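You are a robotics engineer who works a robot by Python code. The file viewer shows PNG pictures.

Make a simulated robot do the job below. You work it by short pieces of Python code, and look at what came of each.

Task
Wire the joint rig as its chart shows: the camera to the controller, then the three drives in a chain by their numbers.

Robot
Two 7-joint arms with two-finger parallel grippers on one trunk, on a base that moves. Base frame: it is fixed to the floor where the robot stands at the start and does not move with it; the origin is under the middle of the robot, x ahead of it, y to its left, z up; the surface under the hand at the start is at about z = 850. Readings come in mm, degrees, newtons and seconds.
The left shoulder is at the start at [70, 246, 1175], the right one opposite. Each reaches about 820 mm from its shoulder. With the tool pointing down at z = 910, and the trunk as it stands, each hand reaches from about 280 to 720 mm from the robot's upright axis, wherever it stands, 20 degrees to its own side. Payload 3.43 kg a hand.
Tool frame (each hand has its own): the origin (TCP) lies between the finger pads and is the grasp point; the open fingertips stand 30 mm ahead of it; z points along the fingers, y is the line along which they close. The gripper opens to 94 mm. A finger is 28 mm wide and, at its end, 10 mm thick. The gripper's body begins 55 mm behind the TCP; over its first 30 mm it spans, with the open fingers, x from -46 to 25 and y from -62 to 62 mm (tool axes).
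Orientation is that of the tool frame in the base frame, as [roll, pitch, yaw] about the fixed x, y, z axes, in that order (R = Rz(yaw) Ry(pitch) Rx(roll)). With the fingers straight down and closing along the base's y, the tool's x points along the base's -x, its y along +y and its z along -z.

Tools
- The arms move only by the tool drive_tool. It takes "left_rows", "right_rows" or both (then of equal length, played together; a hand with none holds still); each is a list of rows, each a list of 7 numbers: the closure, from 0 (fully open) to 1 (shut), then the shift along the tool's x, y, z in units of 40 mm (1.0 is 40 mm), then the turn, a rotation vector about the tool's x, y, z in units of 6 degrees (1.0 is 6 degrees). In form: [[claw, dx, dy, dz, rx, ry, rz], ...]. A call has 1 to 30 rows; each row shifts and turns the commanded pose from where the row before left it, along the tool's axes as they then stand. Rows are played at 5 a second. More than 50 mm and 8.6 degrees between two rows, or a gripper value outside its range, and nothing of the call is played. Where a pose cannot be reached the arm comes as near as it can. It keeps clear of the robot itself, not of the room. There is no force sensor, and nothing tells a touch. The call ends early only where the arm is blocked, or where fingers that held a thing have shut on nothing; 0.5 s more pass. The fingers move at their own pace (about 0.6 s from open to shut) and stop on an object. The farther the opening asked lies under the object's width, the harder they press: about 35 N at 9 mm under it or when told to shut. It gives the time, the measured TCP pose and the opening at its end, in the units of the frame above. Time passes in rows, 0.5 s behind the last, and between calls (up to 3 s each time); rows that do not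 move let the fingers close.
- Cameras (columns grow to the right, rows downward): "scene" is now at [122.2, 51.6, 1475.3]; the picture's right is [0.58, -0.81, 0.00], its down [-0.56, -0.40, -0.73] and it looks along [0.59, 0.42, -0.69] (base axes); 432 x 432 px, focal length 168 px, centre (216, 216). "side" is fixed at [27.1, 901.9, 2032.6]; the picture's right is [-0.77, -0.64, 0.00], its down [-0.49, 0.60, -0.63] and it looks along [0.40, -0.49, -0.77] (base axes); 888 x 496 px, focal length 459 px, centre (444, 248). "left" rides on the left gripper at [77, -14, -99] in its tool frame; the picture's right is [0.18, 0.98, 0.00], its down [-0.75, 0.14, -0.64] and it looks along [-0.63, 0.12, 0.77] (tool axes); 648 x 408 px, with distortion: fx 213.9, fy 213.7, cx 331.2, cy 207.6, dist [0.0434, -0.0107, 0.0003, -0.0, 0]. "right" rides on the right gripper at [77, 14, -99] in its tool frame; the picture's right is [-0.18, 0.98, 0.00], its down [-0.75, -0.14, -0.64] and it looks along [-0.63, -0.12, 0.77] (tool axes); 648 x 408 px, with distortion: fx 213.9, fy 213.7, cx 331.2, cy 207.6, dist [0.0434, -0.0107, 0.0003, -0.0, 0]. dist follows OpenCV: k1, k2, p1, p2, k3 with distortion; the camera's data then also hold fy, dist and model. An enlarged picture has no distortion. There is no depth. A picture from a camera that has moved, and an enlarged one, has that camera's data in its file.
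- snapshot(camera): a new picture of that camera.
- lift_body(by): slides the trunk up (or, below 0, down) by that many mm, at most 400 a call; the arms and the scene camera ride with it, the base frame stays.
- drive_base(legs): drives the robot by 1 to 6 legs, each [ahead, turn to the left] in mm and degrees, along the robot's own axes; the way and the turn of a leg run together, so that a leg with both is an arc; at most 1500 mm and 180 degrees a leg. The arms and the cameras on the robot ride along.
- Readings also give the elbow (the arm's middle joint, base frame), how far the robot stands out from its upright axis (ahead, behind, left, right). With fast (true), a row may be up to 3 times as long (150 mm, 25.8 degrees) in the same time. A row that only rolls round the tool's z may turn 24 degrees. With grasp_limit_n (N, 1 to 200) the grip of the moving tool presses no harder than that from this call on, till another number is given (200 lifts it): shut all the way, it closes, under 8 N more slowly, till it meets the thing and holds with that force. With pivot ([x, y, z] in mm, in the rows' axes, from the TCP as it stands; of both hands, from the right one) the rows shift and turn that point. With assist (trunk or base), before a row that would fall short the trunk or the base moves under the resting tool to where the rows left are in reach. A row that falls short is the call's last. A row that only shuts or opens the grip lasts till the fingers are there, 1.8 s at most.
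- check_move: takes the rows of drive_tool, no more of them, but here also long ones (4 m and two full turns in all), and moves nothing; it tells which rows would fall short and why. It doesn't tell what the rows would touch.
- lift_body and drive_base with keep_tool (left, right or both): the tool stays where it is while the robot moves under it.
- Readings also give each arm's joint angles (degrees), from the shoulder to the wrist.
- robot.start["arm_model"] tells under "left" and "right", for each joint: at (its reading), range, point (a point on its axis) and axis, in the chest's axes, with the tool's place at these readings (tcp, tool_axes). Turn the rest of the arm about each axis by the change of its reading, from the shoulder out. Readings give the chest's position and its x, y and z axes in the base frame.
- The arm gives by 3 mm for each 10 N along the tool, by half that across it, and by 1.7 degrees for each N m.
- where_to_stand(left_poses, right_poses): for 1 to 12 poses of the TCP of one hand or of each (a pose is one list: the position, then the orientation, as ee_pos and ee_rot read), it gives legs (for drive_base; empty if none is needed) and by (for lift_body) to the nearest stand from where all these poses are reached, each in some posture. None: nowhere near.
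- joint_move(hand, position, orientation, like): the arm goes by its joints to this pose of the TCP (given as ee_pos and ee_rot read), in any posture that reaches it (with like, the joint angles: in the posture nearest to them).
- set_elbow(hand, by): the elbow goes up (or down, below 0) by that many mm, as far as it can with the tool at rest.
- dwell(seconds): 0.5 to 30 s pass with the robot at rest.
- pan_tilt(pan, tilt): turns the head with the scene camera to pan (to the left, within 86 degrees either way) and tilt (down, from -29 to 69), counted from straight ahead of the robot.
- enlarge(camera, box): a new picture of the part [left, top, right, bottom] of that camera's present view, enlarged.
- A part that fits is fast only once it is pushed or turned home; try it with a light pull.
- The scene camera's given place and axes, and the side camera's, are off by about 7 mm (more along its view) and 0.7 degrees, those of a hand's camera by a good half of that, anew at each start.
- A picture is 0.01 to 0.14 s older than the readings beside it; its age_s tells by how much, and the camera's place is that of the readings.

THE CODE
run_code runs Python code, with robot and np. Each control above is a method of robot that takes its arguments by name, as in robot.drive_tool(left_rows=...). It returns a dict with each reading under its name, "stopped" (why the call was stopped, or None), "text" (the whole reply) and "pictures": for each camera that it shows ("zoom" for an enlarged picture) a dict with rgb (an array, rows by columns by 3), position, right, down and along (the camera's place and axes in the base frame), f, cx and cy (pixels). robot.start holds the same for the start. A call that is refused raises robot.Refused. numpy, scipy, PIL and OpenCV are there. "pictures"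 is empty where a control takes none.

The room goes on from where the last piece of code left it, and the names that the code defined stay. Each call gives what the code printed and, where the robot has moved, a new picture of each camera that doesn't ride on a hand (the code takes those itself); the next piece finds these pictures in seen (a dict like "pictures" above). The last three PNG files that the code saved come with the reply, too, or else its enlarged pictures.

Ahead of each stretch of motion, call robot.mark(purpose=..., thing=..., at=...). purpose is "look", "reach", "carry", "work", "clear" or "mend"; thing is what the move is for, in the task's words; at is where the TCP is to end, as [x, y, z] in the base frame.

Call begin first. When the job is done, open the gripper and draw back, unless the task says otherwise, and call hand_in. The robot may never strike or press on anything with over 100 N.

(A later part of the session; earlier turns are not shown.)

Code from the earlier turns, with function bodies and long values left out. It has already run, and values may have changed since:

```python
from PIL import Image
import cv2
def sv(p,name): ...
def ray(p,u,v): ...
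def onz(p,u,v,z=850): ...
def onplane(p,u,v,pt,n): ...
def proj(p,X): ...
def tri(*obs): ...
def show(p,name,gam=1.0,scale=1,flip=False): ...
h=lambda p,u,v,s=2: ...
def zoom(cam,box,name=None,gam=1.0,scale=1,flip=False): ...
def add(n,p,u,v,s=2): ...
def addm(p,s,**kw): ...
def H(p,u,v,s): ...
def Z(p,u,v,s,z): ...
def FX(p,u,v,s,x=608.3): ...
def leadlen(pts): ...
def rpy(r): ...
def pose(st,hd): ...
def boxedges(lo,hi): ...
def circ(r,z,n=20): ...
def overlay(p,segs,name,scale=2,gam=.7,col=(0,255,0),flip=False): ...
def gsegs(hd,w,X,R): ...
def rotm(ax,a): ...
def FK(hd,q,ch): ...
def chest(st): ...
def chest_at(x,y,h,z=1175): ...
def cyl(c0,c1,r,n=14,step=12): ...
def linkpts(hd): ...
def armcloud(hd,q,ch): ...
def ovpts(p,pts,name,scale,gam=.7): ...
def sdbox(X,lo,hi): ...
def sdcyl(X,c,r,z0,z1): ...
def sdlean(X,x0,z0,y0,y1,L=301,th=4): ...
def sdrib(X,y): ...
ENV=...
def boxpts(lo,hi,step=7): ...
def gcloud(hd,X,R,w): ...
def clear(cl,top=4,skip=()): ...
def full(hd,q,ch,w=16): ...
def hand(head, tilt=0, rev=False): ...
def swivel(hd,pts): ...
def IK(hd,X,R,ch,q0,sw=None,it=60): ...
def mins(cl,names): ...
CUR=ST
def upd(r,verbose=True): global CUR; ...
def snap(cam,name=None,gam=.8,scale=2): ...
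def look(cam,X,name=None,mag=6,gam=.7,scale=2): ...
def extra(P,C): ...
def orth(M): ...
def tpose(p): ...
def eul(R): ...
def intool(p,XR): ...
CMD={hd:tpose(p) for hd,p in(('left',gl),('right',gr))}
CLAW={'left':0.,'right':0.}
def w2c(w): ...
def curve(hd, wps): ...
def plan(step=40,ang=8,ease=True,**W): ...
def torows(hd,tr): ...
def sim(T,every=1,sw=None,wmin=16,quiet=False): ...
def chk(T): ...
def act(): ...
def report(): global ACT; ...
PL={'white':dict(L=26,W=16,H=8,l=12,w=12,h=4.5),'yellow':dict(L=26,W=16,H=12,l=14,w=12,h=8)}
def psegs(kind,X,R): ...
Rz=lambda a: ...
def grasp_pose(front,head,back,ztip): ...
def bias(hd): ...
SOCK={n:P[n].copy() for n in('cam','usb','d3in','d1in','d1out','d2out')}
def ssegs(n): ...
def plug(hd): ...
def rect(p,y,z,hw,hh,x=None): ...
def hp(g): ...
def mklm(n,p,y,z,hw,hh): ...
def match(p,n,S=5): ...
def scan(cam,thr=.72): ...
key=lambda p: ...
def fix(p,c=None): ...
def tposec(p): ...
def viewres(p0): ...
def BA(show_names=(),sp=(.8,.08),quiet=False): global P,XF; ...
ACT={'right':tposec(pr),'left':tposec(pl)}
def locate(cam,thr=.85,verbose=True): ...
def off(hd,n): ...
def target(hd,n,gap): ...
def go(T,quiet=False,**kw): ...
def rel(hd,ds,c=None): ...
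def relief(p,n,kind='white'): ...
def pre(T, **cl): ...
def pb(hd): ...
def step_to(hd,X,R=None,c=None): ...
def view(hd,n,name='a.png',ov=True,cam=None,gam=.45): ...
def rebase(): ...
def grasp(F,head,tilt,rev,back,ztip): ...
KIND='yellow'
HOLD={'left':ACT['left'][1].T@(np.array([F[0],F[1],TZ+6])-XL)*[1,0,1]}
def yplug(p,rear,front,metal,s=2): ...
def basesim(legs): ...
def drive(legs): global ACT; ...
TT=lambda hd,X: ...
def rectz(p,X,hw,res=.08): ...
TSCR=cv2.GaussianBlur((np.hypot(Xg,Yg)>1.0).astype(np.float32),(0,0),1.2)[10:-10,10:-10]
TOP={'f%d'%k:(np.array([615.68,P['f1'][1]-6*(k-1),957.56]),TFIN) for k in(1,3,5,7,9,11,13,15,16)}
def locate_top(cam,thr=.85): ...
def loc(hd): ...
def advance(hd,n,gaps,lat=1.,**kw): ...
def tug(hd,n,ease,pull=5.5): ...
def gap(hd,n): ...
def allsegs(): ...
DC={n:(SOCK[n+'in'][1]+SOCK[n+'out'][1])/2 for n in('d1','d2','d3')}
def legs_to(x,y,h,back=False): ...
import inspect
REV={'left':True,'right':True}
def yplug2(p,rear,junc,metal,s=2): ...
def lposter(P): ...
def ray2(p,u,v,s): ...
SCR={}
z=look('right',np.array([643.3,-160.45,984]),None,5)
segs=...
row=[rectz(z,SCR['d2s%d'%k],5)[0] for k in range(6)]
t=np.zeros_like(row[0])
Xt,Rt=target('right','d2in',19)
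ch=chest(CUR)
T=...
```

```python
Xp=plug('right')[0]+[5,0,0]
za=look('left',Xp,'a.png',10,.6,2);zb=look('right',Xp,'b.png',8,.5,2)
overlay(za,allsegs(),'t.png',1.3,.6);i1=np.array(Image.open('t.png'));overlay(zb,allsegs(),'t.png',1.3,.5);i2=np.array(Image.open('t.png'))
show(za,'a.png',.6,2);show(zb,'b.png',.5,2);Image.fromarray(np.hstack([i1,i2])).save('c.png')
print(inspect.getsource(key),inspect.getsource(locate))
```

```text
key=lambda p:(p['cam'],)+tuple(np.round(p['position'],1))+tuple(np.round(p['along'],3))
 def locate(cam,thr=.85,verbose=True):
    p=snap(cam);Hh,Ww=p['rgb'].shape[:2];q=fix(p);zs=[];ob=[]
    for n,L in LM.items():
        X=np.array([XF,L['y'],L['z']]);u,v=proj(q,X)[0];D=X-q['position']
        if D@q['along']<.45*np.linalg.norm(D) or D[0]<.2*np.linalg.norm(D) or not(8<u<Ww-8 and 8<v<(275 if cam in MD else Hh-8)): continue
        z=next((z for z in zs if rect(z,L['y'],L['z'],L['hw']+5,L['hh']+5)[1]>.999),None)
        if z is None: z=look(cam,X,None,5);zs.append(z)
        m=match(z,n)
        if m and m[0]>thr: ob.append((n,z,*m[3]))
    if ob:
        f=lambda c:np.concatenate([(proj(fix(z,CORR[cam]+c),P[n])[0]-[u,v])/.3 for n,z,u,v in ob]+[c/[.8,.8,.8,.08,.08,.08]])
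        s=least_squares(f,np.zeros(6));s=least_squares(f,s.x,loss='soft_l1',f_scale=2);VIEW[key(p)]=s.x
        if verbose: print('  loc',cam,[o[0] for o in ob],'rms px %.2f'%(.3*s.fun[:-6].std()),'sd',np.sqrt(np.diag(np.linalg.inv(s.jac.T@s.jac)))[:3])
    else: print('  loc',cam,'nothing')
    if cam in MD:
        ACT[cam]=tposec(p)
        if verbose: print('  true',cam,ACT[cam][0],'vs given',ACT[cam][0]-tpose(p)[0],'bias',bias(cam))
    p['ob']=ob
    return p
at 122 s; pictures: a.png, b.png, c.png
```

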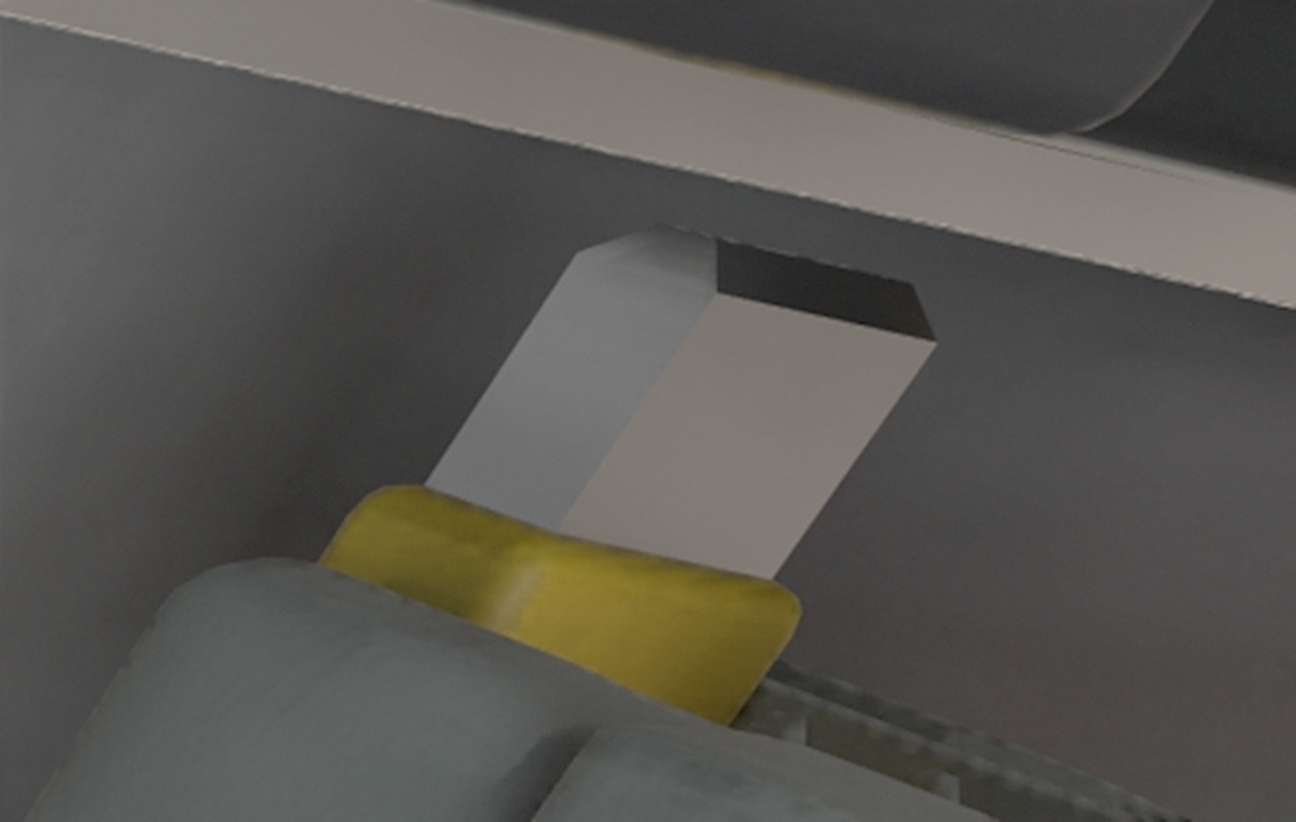

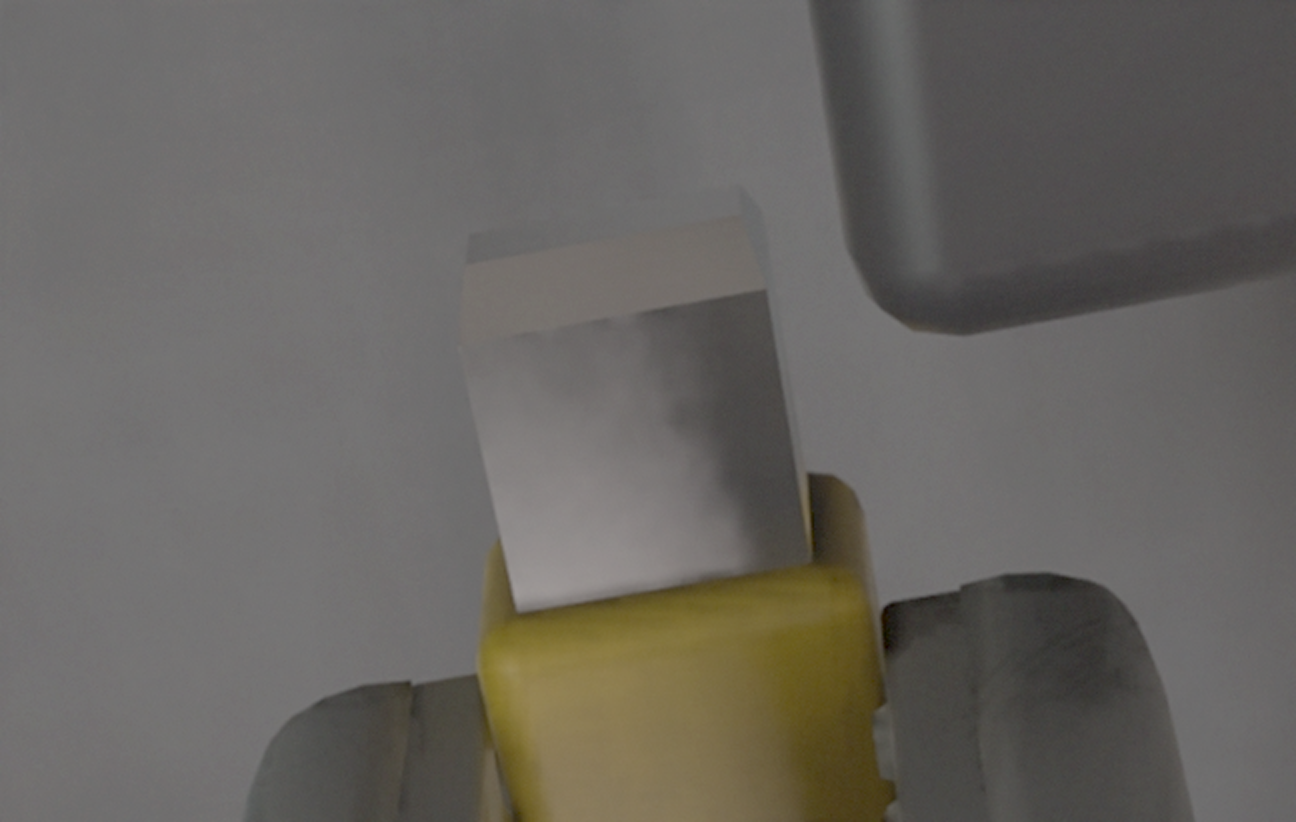

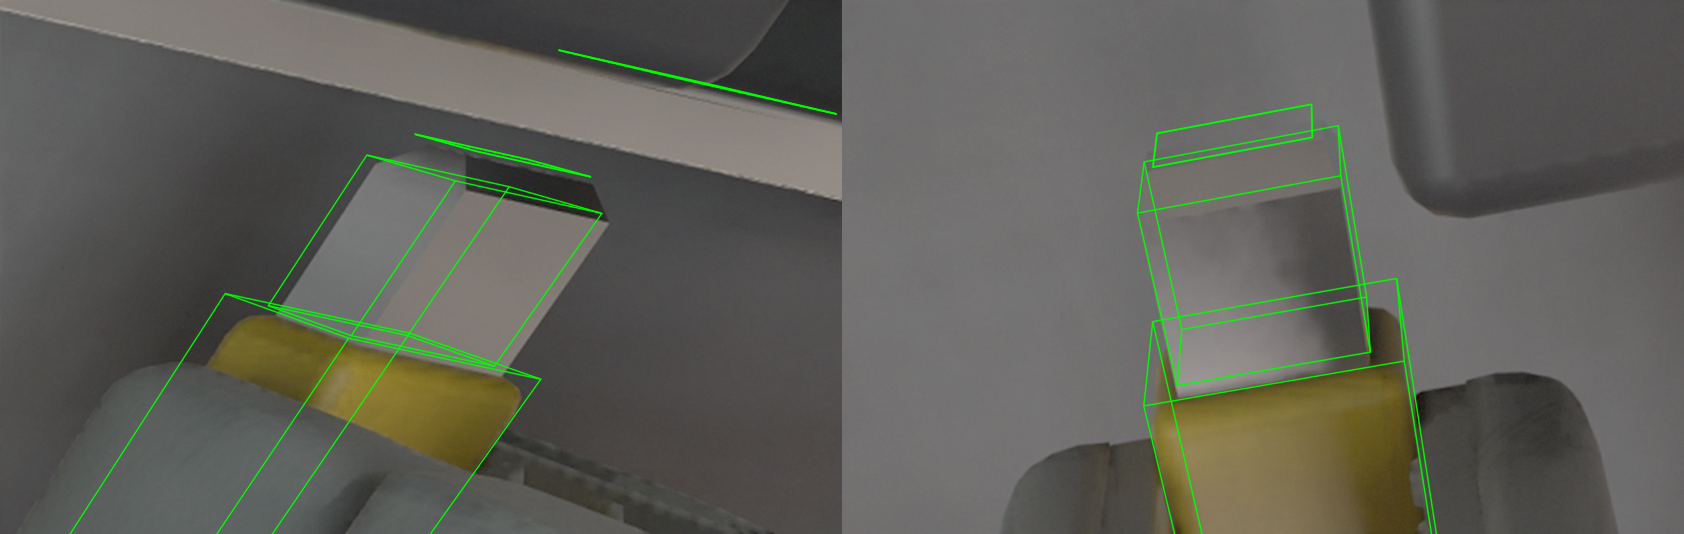

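```python
A,ea=tri(H(za,717,292,2),H(zb,461,347,2));B,eb=tri(H(za,936,342,2),H(zb,767,289,2));print(A,ea,B,eb,np.linalg.norm(A-B))
C,ec=tri(H(za,556,533,2),H(zb,518,611,2));D,ed=tri(H(za,772,581,2),H(zb,811,561,2));print(C,ec,D,ed)
X_,R_=ACT['right'];m=R_.T@((A+B)/2-X_);j=R_.T@((C+D)/2-X_);print('front',m,'junction',j)
HOLD['right']=np.array([j[0],m[1],m[2]+4]);print(HOLD)
Xt,Rt=target('right','d2in',15.8);print(Xt)
T=plan(14,8,right=[(Xt+[-1.5,17,8],Rt,None),(Xt,Rt,None)]);sim(T)
ch=chest(CUR)
for sw in(20,25,30,35,40):
    q,e=IK('right',Xt,Rt,ch,np.array(CUR['right_joint angles']),sw);print(sw,clear(full('right',q,ch,15),4),FK('right',q,ch)[2][3])
print(CUR['right_elbow'] if 'right_elbow' in CUR else [k for k in CUR])
```

```text
[599.22 -98.94 923.47] [0.03, 0.03] [ 599.19 -110.66  923.41] [0.03, 0.03] 11.717777790794774
[588.24 -98.82 923.58] [0.09, 0.09] [ 588.16 -110.6   923.58] [0.12, 0.12]
front [29.62  0.08 25.37] junction [18.62  0.02 25.23]
{'left': array([16.4,  0. , 30. ]), 'right': array([18.62,  0.08, 29.37])}
[ 573.99 -139.31  923.96]
 0 | r [ 571 -110  945] e0 j7 39 sw 40 [(23.6, 'fing', 'd2'), (24.5, 'fing', 'd1')] | arms 108
 1 | r [ 572 -117  937] e0 j7 39 sw 40 [(20.3, 'body', 'd2'), (20.5, 5, 'poster')] | arms 117
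 2 | r [ 573 -125  930] e0 j7 39 sw 40 [(13.3, 5, 'poster'), (15.5, 'body', 'd2')] | arms 128
 3 | r [ 574 -135  925] e0 j7 38 sw 40 [(8.8, 5, 'poster'), (13.0, 'body', 'd2')] | arms 138
 4 | r [ 574 -139  924] e0 j7 37 sw 40 [(5.1, 5, 'poster'), (12.5, 'body', 'd2')] | arms 142
20 [(11.2, 5, 'poster'), (12.5, 'body', 'd2'), (20.3, 'fing', 'd2'), (23.7, 4, 'poster')] [ 394.47 -246.04 1376.97]
25 [(9.8, 5, 'poster'), (12.5, 'body', 'd2'), (20.3, 'fing', 'd2'), (25.9, 'body', 'd1')] [ 395.64 -265.74 1368.91]
30 [(7.5, 5, 'poster'), (12.5, 'body', 'd2'), (20.3, 'fing', 'd2'), (25.9, 'body', 'd1')] [ 396.44 -284.69 1359.19]
35 [(6.0, 5, 'poster'), (12.5, 'body', 'd2'), (20.3, 'fing', 'd2'), (25.9, 'body', 'd1')] [ 396.88 -302.77 1347.87]
40 [(5.1, 5, 'poster'), (12.5, 'body', 'd2'), (20.3, 'fing', 'd2'), (25.9, 'body', 'd1')] [ 396.94 -319.79 1335.07]
[396.6, -305.5, 1340.7]
at 122 s; pictures: none, as the robot has not moved
```

```python
Bb=onplane(*H(za,577,252,2),A,[0,1,0]);print('metal thickness',A-Bb)
zs=look('side',np.array([545,-140,1090]),None,6)
cl=full('right',CUR['right_joint angles'],chest(CUR),15)
im=cv2.resize((255*(zs['rgb']/255.)**.8).astype(np.uint8),None,fx=1.5,fy=1.5)
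for k,c in((5,(0,255,0)),(4,(255,0,0)),('body',(0,255,255))):
    for u,v in proj(fix(zs),cl[k])*1.5: cv2.circle(im,(int(u),int(v)),1,c,-1)
for X in([525,-154,1114],[525,-200,1114],[525,-250,1114]):
    u,v=proj(fix(zs),np.array(X,float))[0]*1.5;cv2.circle(im,(int(u),int(v)),3,(255,0,255),-1)
Image.fromarray(im).save('a.png')
q,e=IK('right',Xt,Rt,ch,np.array(CUR['right_joint angles']),40);c=full('right',q,ch,15)[5];print(c[ENV['poster'](c).argsort()[:4]])
```

```text
metal thickness [0.02 0.   8.14]
[[ 530.87 -147.39 1112.01]
 [ 534.17 -152.74 1101.19]
 [ 530.86 -140.05 1122.14]
 [ 543.58 -165.16 1110.19]]
at 122 s; pictures: a.png
```

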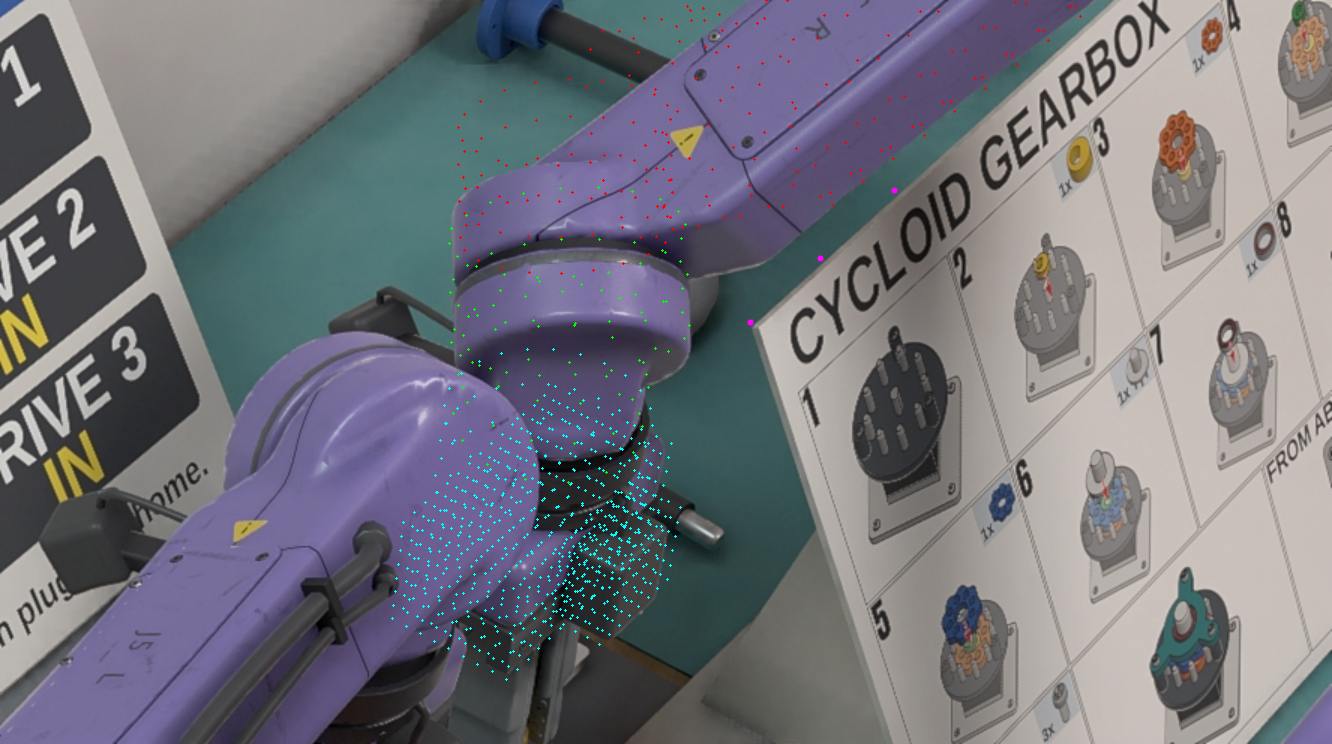

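```python
zs0=zs
robot.mark(purpose='carry',thing='second yellow lead, plug to DRIVE 2 IN',at=[float(v) for v in Xt])
r=upd(robot.set_elbow(hand='right',by=42));print([l for l in r['text'].split('\n') if l.split(':')[0] not in r]);report()
locate_top('right',.75)
Xt,Rt=target('right','d2in',16.3)
T=plan(14,8,right=[(Xt+[-1.5,17,8],Rt,None),(Xt,Rt,None)]);T['right'].append(T['right'][-1]);sim(T)
```

```text
stopped: None t 123.4 base [119.1, 59.5, 0.8] chest [120.5, 58.6, 1177.0]
  left [544.0, 89.1, 1020.1] [-179.9, -7.0, 0.1] w 14.8 q [94.8, 28.1, 90.8, 112.5, -56.3, -110.2, -60.6] sw 88
  right [570.5, -104.4, 948.6] [180.0, 0.1, 0.1] w 14.7 q [142.7, 12.9, 20.6, 114.7, 130.8, 44.9, 29.6] sw 22
[]
  act left [ 543.57   90.5  1019.81] err [ 0.57  0.5  -0.19] rot err [ 0.09 -0.08  0.15] [(30.4, 'body', 'ysd'), (43.6, 'fing', 'ysd')]
  act right [ 570.59 -104.91  949.14] err [ 0.59  1.09 -0.86] rot err [ 0.02  0.02 -0.12] [(23.8, 'fing', 'd1'), (23.8, 'fing', 'd2')]
  top right ['d1s0', 'd1s1', 'd1s3', 'd1s4', 'd2s0', 'd2s1', 'd2s2'] rms px 0.21 true [ 569.63 -104.31  948.94] vs given [-0.96  0.6  -0.19] bias [-0.37  1.69 -1.06]
 0 | r [ 571 -110  945] e0 j7 29 sw 22 [(23.8, 'fing', 'd2'), (24.3, 5, 'poster')] | arms 108
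 1 | r [ 571 -117  937] e0 j7 29 sw 22 [(18.6, 5, 'poster'), (20.6, 'body', 'd2')] | arms 117
 2 | r [ 572 -125  930] e0 j7 29 sw 22 [(13.2, 5, 'poster'), (16.0, 'body', 'd2')] | arms 128
 3 | r [ 573 -135  925] e0 j7 28 sw 22 [(11.7, 5, 'poster'), (13.5, 'body', 'd2')] | arms 138
 4 | r [ 573 -139  924] e0 j7 28 sw 22 [(10.0, 5, 'poster'), (13.0, 'body', 'd2')] | arms 143
 5 | r [ 573 -139  924] e0 j7 28 sw 22 [(10.0, 5, 'poster'), (13.0, 'body', 'd2')] | arms 143
at 123 s; pictures: scene, side, 1244_zoom.png, 1246_zoom.png, 1248_zoom.png
```

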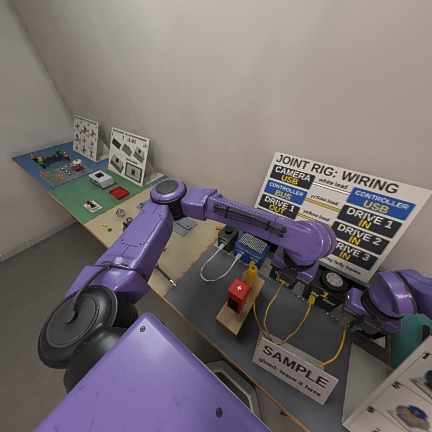

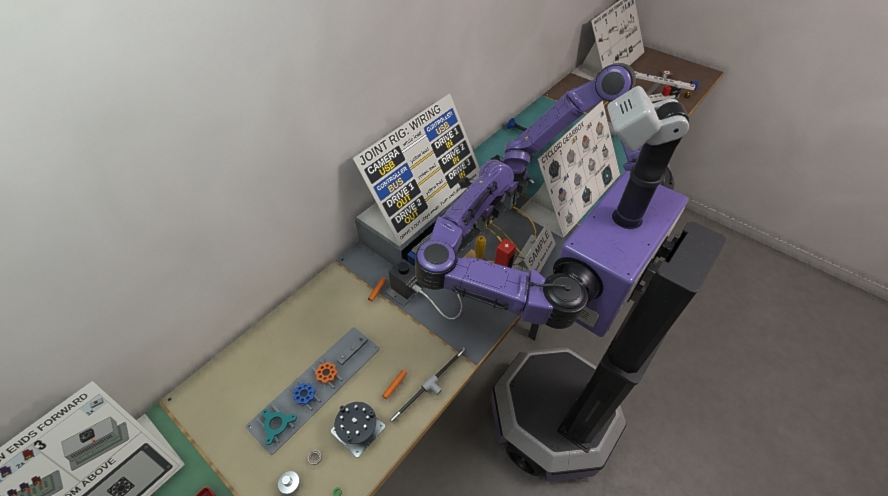

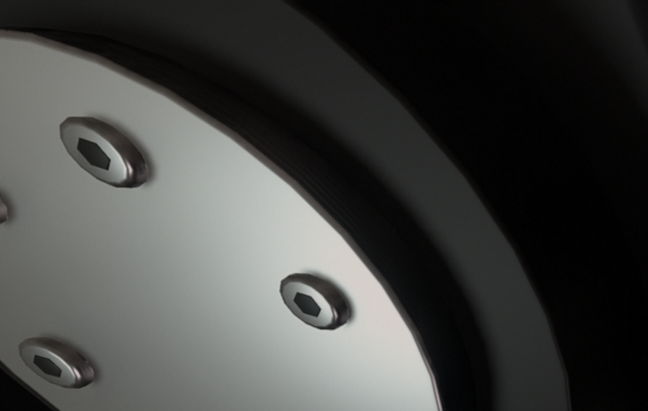

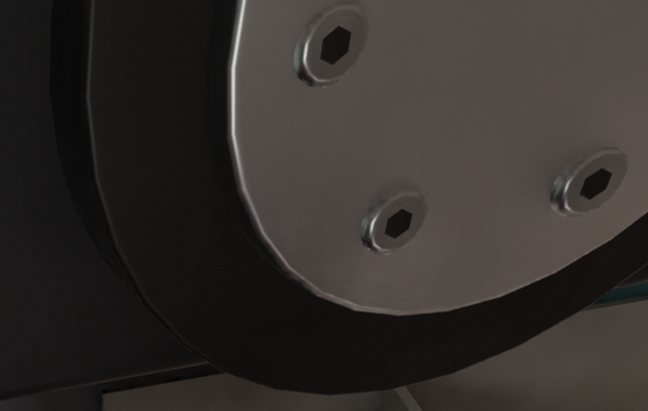

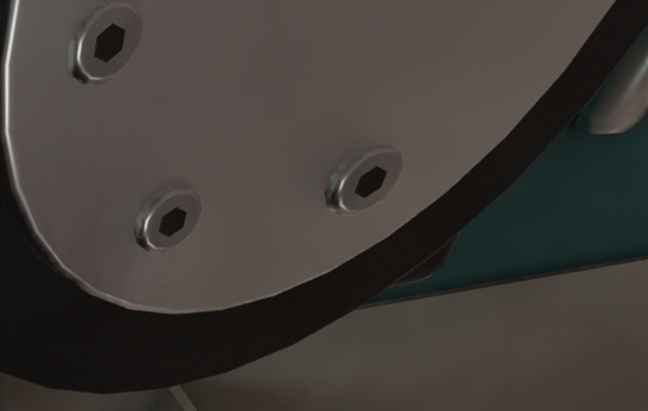

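```python
r=go(T)
def loc(hd): return locate_top(hd,.75) if REV[hd] else locate(hd)
loc('right');loc('left');off('right','d2in')
look('side',np.array([545,-140,1090]),'a.png',6,.8,1.2)
view('right','d2in','b.png',True,'left',.6)
z=look('left',np.array([605,-100,975]),'c.png',4,.5,1.5)
```

```text
stopped: None t 124.9 base [119.1, 59.5, 0.8] chest [121.1, 58.1, 1175.5]
  left [543.9, 89.1, 1020.4] [-179.9, -7.1, 0.1] w 14.8 q [94.9, 28.0, 90.8, 112.4, -56.1, -110.4, -60.6] sw 88
  right [574.8, -138.8, 923.2] [180.0, 0.1, 0.1] w 14.7 q [140.3, 15.2, 15.7, 114.6, 129.8, 40.8, 27.2] sw 22
  act left [ 543.54   90.54 1020.07] err [0.54 0.54 0.07] rot err [ 0.11 -0.11  0.15] [(30.2, 'body', 'ysd'), (44.5, 'fing', 'ysd')]
  act right [ 572.69 -139.54  922.97] err [-0.79 -0.23 -0.99] rot err [-0.1   0.14 -0.16] [(11.6, 5, 'poster'), (11.8, 'body', 'd2')]
  top right ['d2s2', 'd2s3'] rms px 0.35 true [ 572.67 -139.35  923.08] vs given [-0.02  0.19  0.11] bias [-0.82 -0.04 -0.87]
  top left ['f13', 'f15', 'f16', 'd1s0', 'd1s1', 'd1s2', 'd1s3', 'd1s4', 'd1s5', 'd3s1', 'd3s2'] rms px 0.72 true [ 543.07   89.57 1020.24] vs given [-0.47 -0.97  0.18] bias [ 0.07 -0.43  0.24]
  tip-socket [-4.19 -0.19 -0.95] body gap 17.19 plug rot [-0.1   0.14 -0.18]
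at 125 s; pictures: scene, side, a.png, b.png, c.png
```

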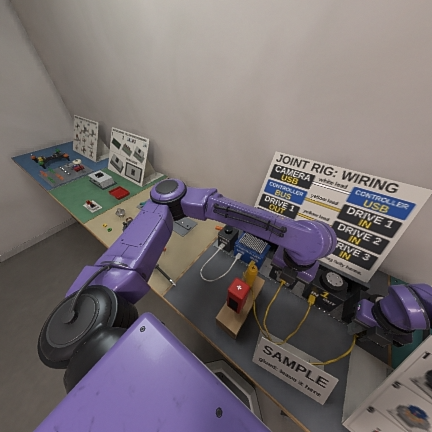

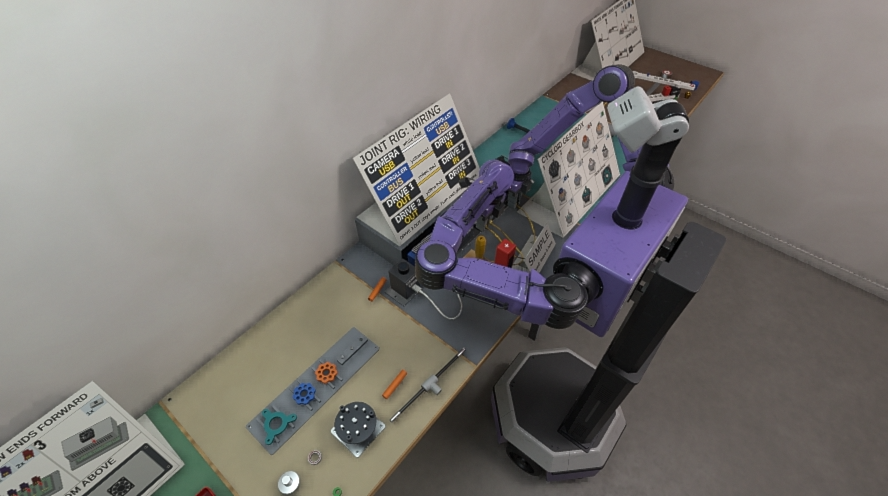

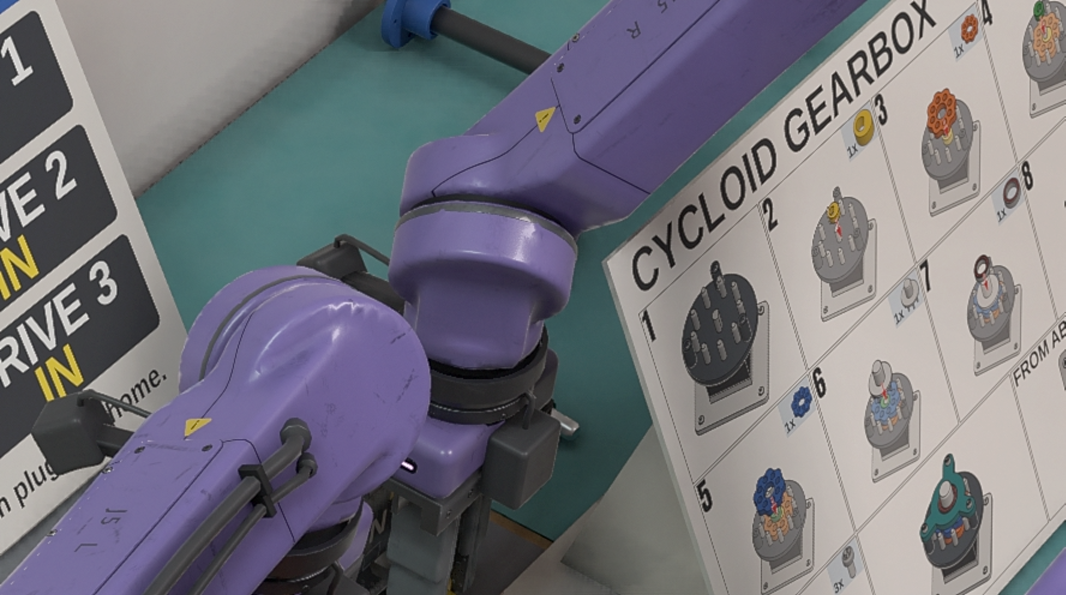

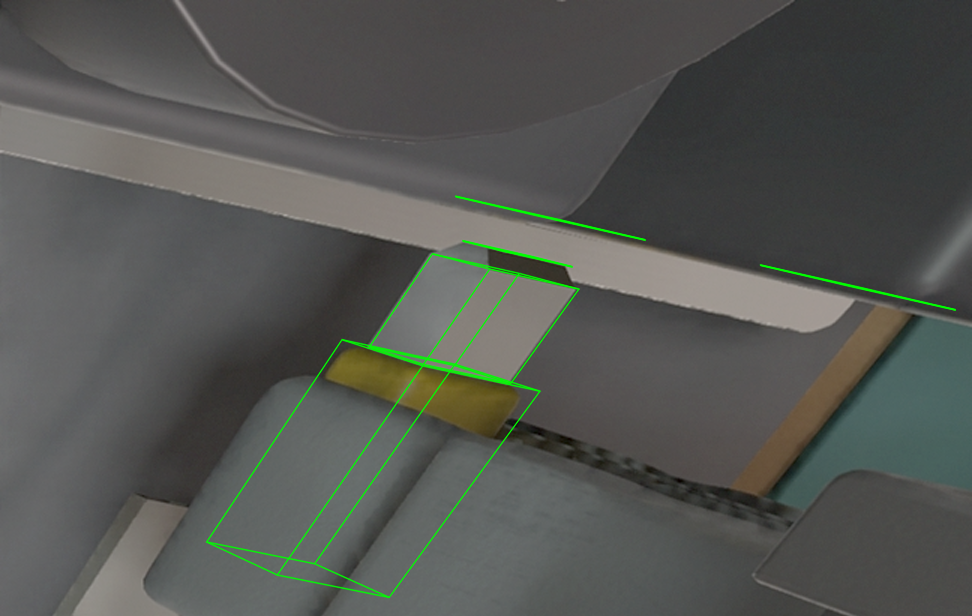

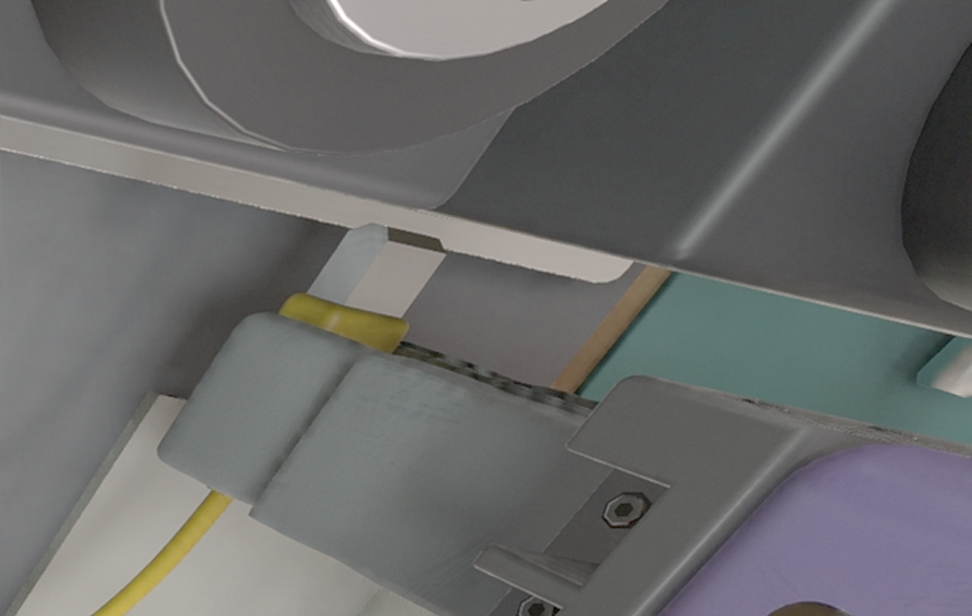

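```python
robot.mark(purpose='work',thing='second yellow lead, push into DRIVE 2 IN',at=[float(v) for v in target('right','d2in',0)[0]])
advance('right','d2in',[15,12.5,8.5],lat=.8)
loc('left');view('right','d2in','a.png',True,'left',.6);
z=look('left',np.array([610,-150,978]),'b.png',5,.4,1.5)
```

```text
t 126.0 [('right', [580.8, -138.4, 923.7], 14.7)]
  top right ['d2s3', 'd2s4', 'd2s5'] rms px 0.65 true [ 579.86 -139.17  923.91] vs given [-1.75 -0.25 -1.53] bias [-2.31 -0.   -0.8 ]
  tip-socket [ 2.86 -0.03 -0.27] body gap 10.14 plug rot [-0.12  0.41 -0.19]
  top left ['f13', 'f15', 'f16', 'd1s0', 'd1s1', 'd1s2', 'd1s3', 'd1s4', 'd1s5', 'd3s1', 'd3s2'] rms px 0.64 true [ 542.79   89.53 1020.31] vs given [-0.21 -0.93 -0.02] bias [-0.21 -0.47  0.31]
at 126 s; pictures: scene, side, a.png, b.png
```

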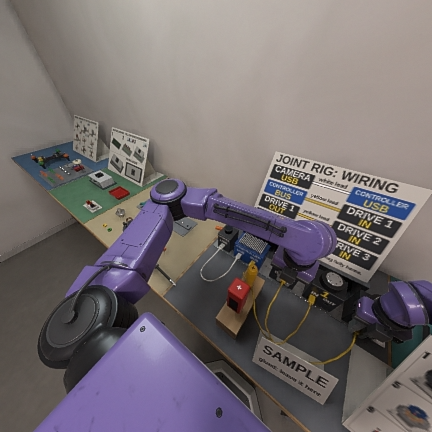

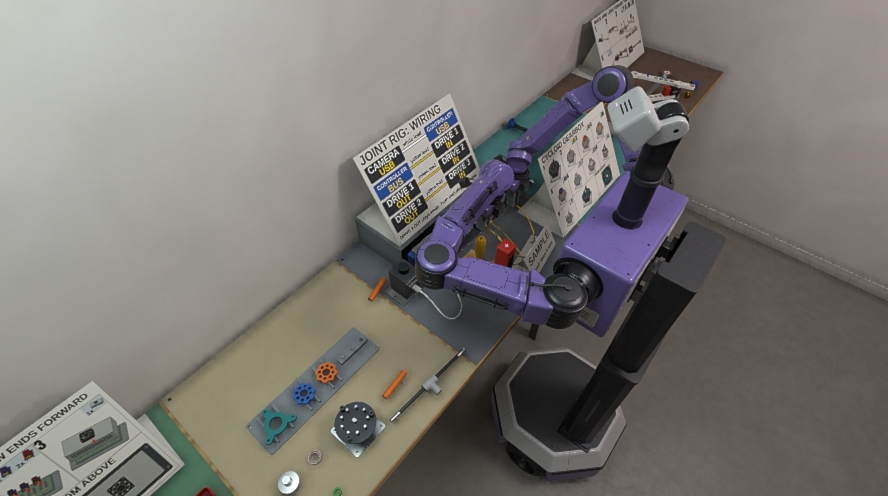

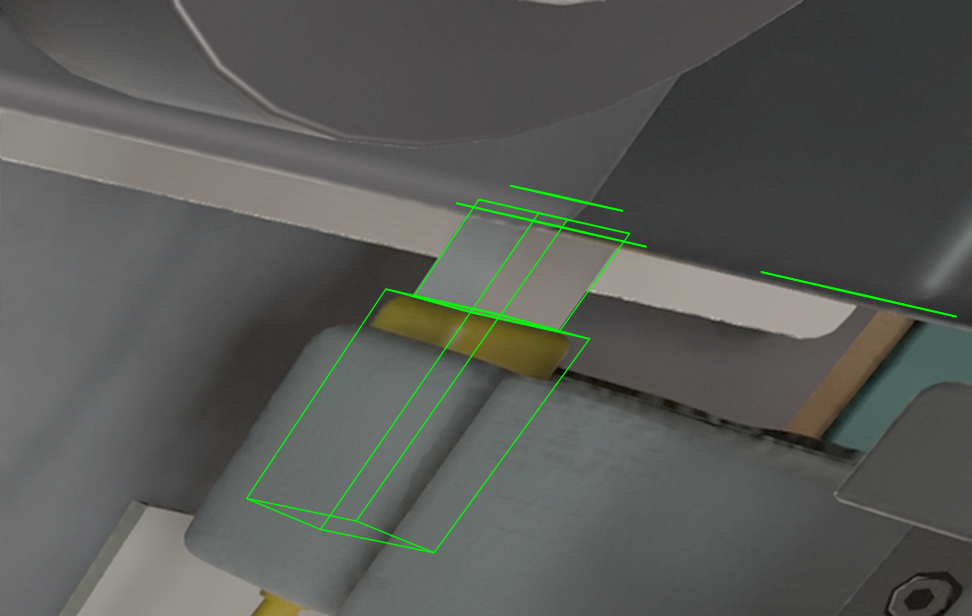

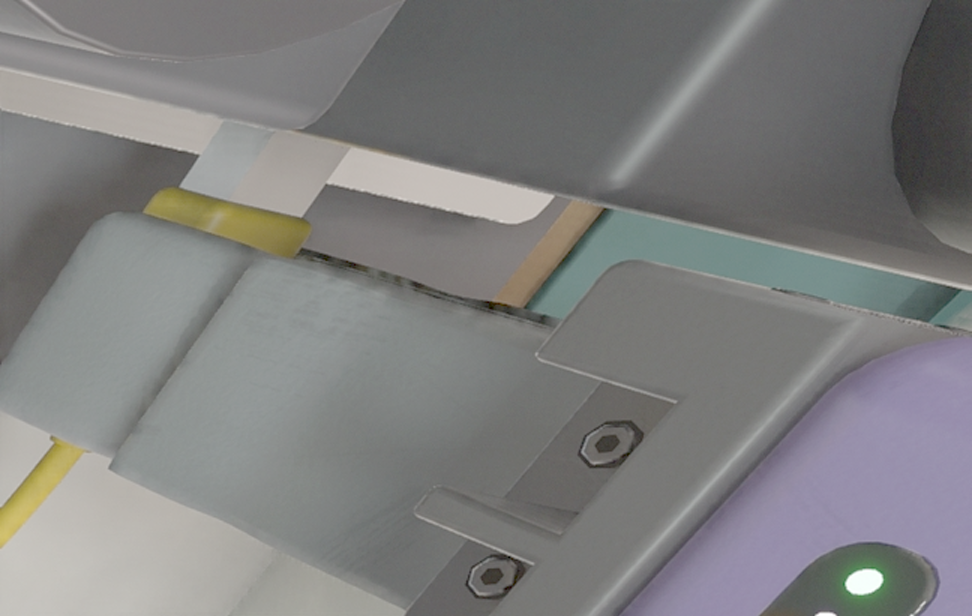

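```python
advance('right','d2in',[7.5,4.5,1.5],lat=.9)
loc('left');view('right','d2in','a.png',True,'left',.6);
snap('right','b.png',.45);
```

```text
t 126.9 [('right', [585.5, -138.5, 923.8], 14.7)]
  top right ['d2s3', 'd2s4', 'd2s5'] rms px 0.72 true [ 584.32 -139.5   924.  ] vs given [-0.02 -0.44 -0.25] bias [-6.49 -0.34 -0.92]
  tip-socket [ 7.12 -0.46 -0.39] body gap 5.88 plug rot [-0.27  0.81 -0.23]
  top left ['f15', 'f16', 'd1s0', 'd1s1', 'd1s2', 'd1s3', 'd1s4', 'd3s1', 'd3s2'] rms px 0.67 true [ 541.79   89.46 1020.89] vs given [ 0.25  0.56 -0.33] bias [-1.21 -0.54  0.89]
at 127 s; pictures: scene, side, a.png, b.png
```

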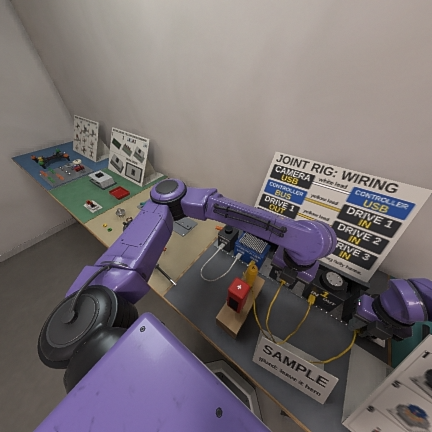

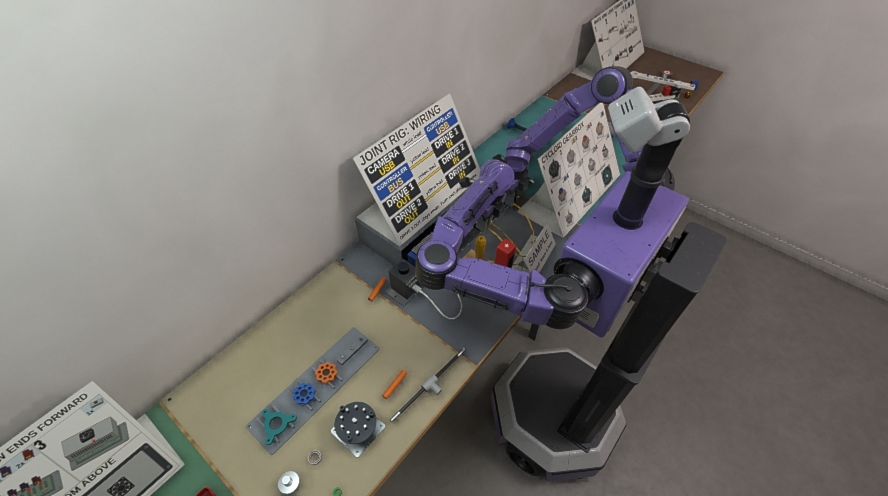

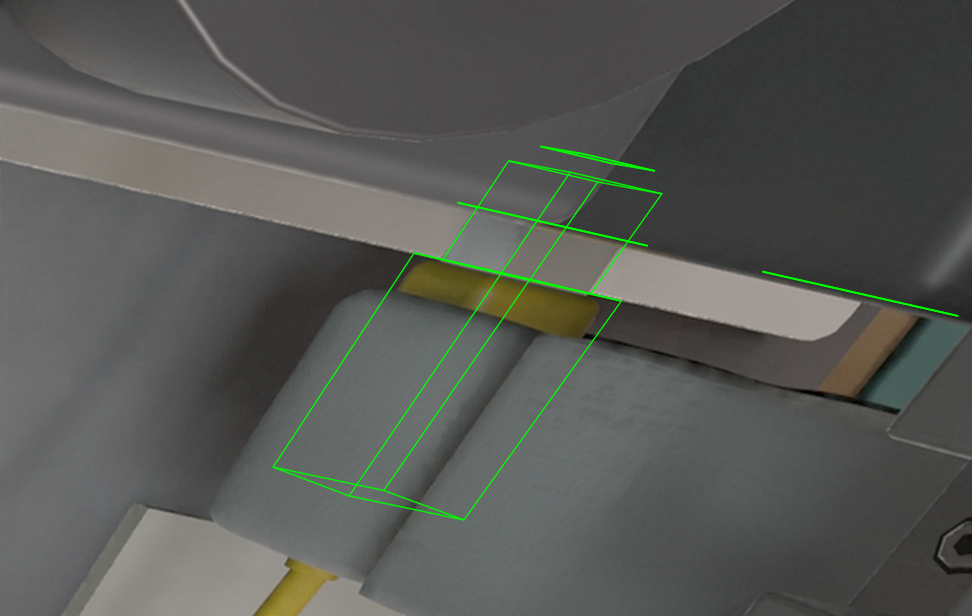

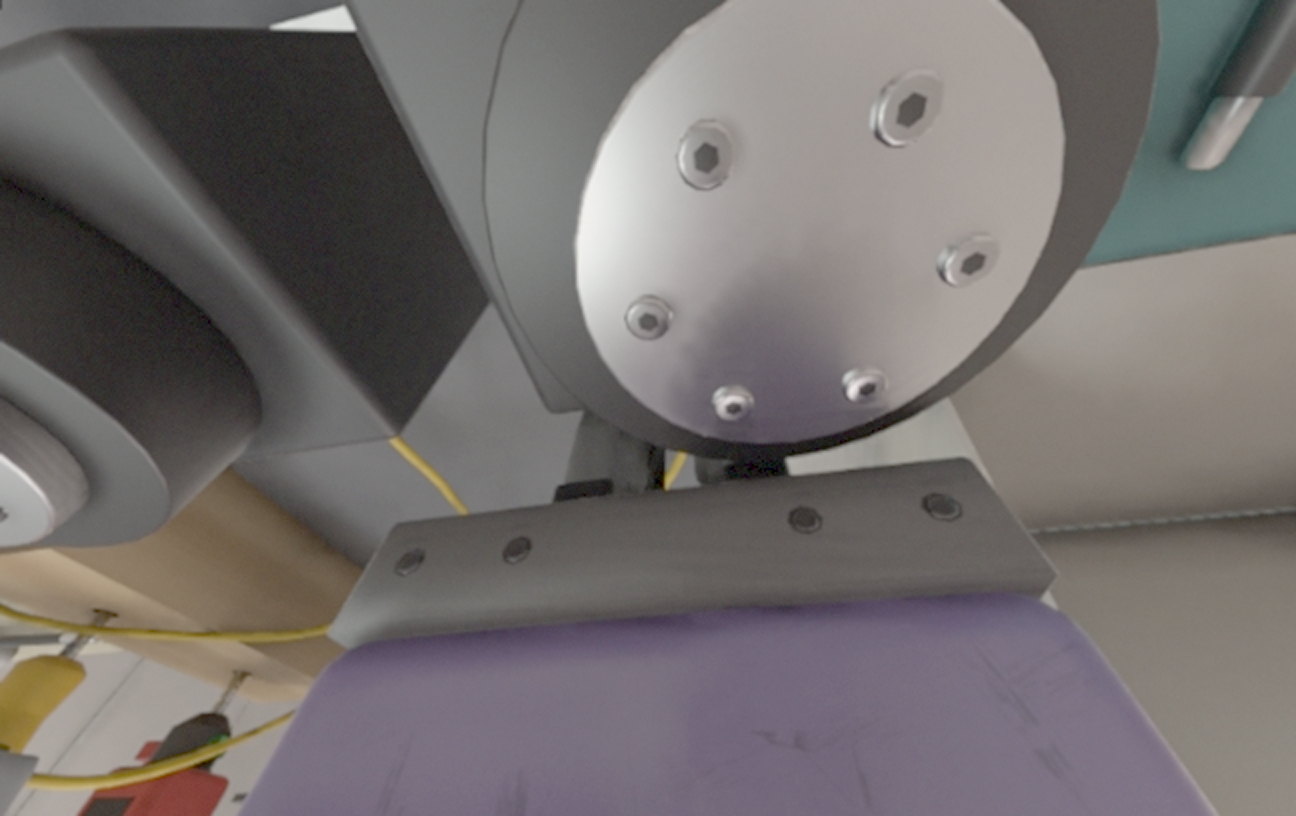

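```python
pr=snap('right')
X_,R_=ACT['right']
for xx in(23,24,25,26): print(xx,onplane(*H(pr,775,472,2),X_+R_[:,0]*xx,R_[:,0]),onplane(*H(pr,397,523,2),X_+R_[:,0]*xx,R_[:,0]))
print('ring',Z(pr,770,457,2,977.7))
z=look('left',np.array([609,-80,980]),'a.png',6,.5,2);zl=z
```

```text
23 [ 607.99 -158.89  976.81] [608.28 -91.51 977.79]
24 [ 609.   -158.74  977.66] [609.29 -92.59 978.62]
25 [ 610.01 -158.6   978.52] [610.29 -93.66 979.46]
26 [ 611.03 -158.45  979.37] [611.3  -94.73 980.29]
ring [ 612.75 -158.05  977.7 ]
at 127 s; pictures: a.png
```

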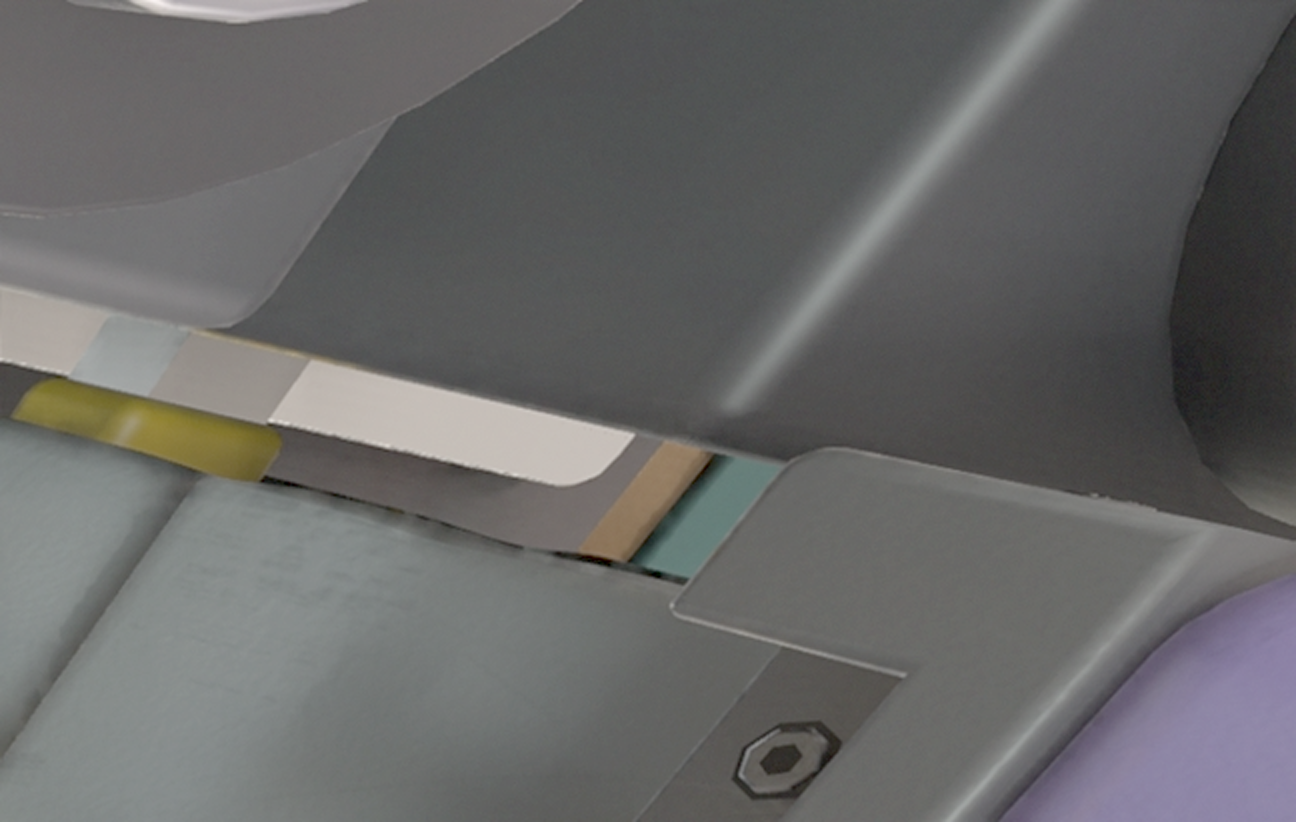

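```python
for uv in[(790,461),(803,452),(830,447)]: print(tri(H(zl,*uv,2),H(pr,397,523,2)))
def advance2(hd,n,gaps,lat=1.,pitch=0.,**kw):
    X,R=plug(hd);d=X+R[:,0]*PL[KIND]['l']*.7-SOCK[n];g0=SOCK[n][0]-X[0];X0,R0=CMD[hd];W=[]
    for i,g in enumerate(gaps):
        Rn=rotm([0,1,0],np.radians(pitch*(i+1)/len(gaps)))@R0
        W.append((X0+[g0-g,-d[1]*lat,-d[2]*lat]+(R0-Rn)@HOLD[hd],Rn,CLAW[hd]))
    go({hd:W},quiet=True,**kw);loc(hd);off(hd,n)
g=gap('right','d2in')
advance2('right','d2in',[g-2.5,g-5.5],lat=.7,pitch=-1.1)
loc('left');view('right','d2in','a.png',True,'left',.6);
snap('right','b.png',.45);
```

```text
(array([608.51, -91.96, 978.17]), [0.16, 0.16])
(array([608.95, -92.22, 978.34]), [0.01, 0.01])
(array([609.5 , -92.85, 978.84]), [0.03, 0.03])
t 127.7 [('right', [590.8, -139.1, 922.9], 14.7)]
  top right ['d2s3', 'd2s4', 'd2s5'] rms px 0.68 true [ 588.63 -139.46  923.57] vs given [0.7  0.21 0.34] bias [-7.12 -0.62 -1.23]
  tip-socket [11.86 -0.41 -0.37] body gap 1.14 plug rot [-0.14 -0.03 -0.33]
  top left ['f15', 'f16', 'd1s0', 'd1s1', 'd1s2', 'd1s3', 'd1s4', 'd3s1', 'd3s2'] rms px 0.84 true [ 541.53   89.52 1020.94] vs given [-0.18  0.43 -0.21] bias [-1.47 -0.48  0.94]
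at 128 s; pictures: scene, side, a.png, b.png
```

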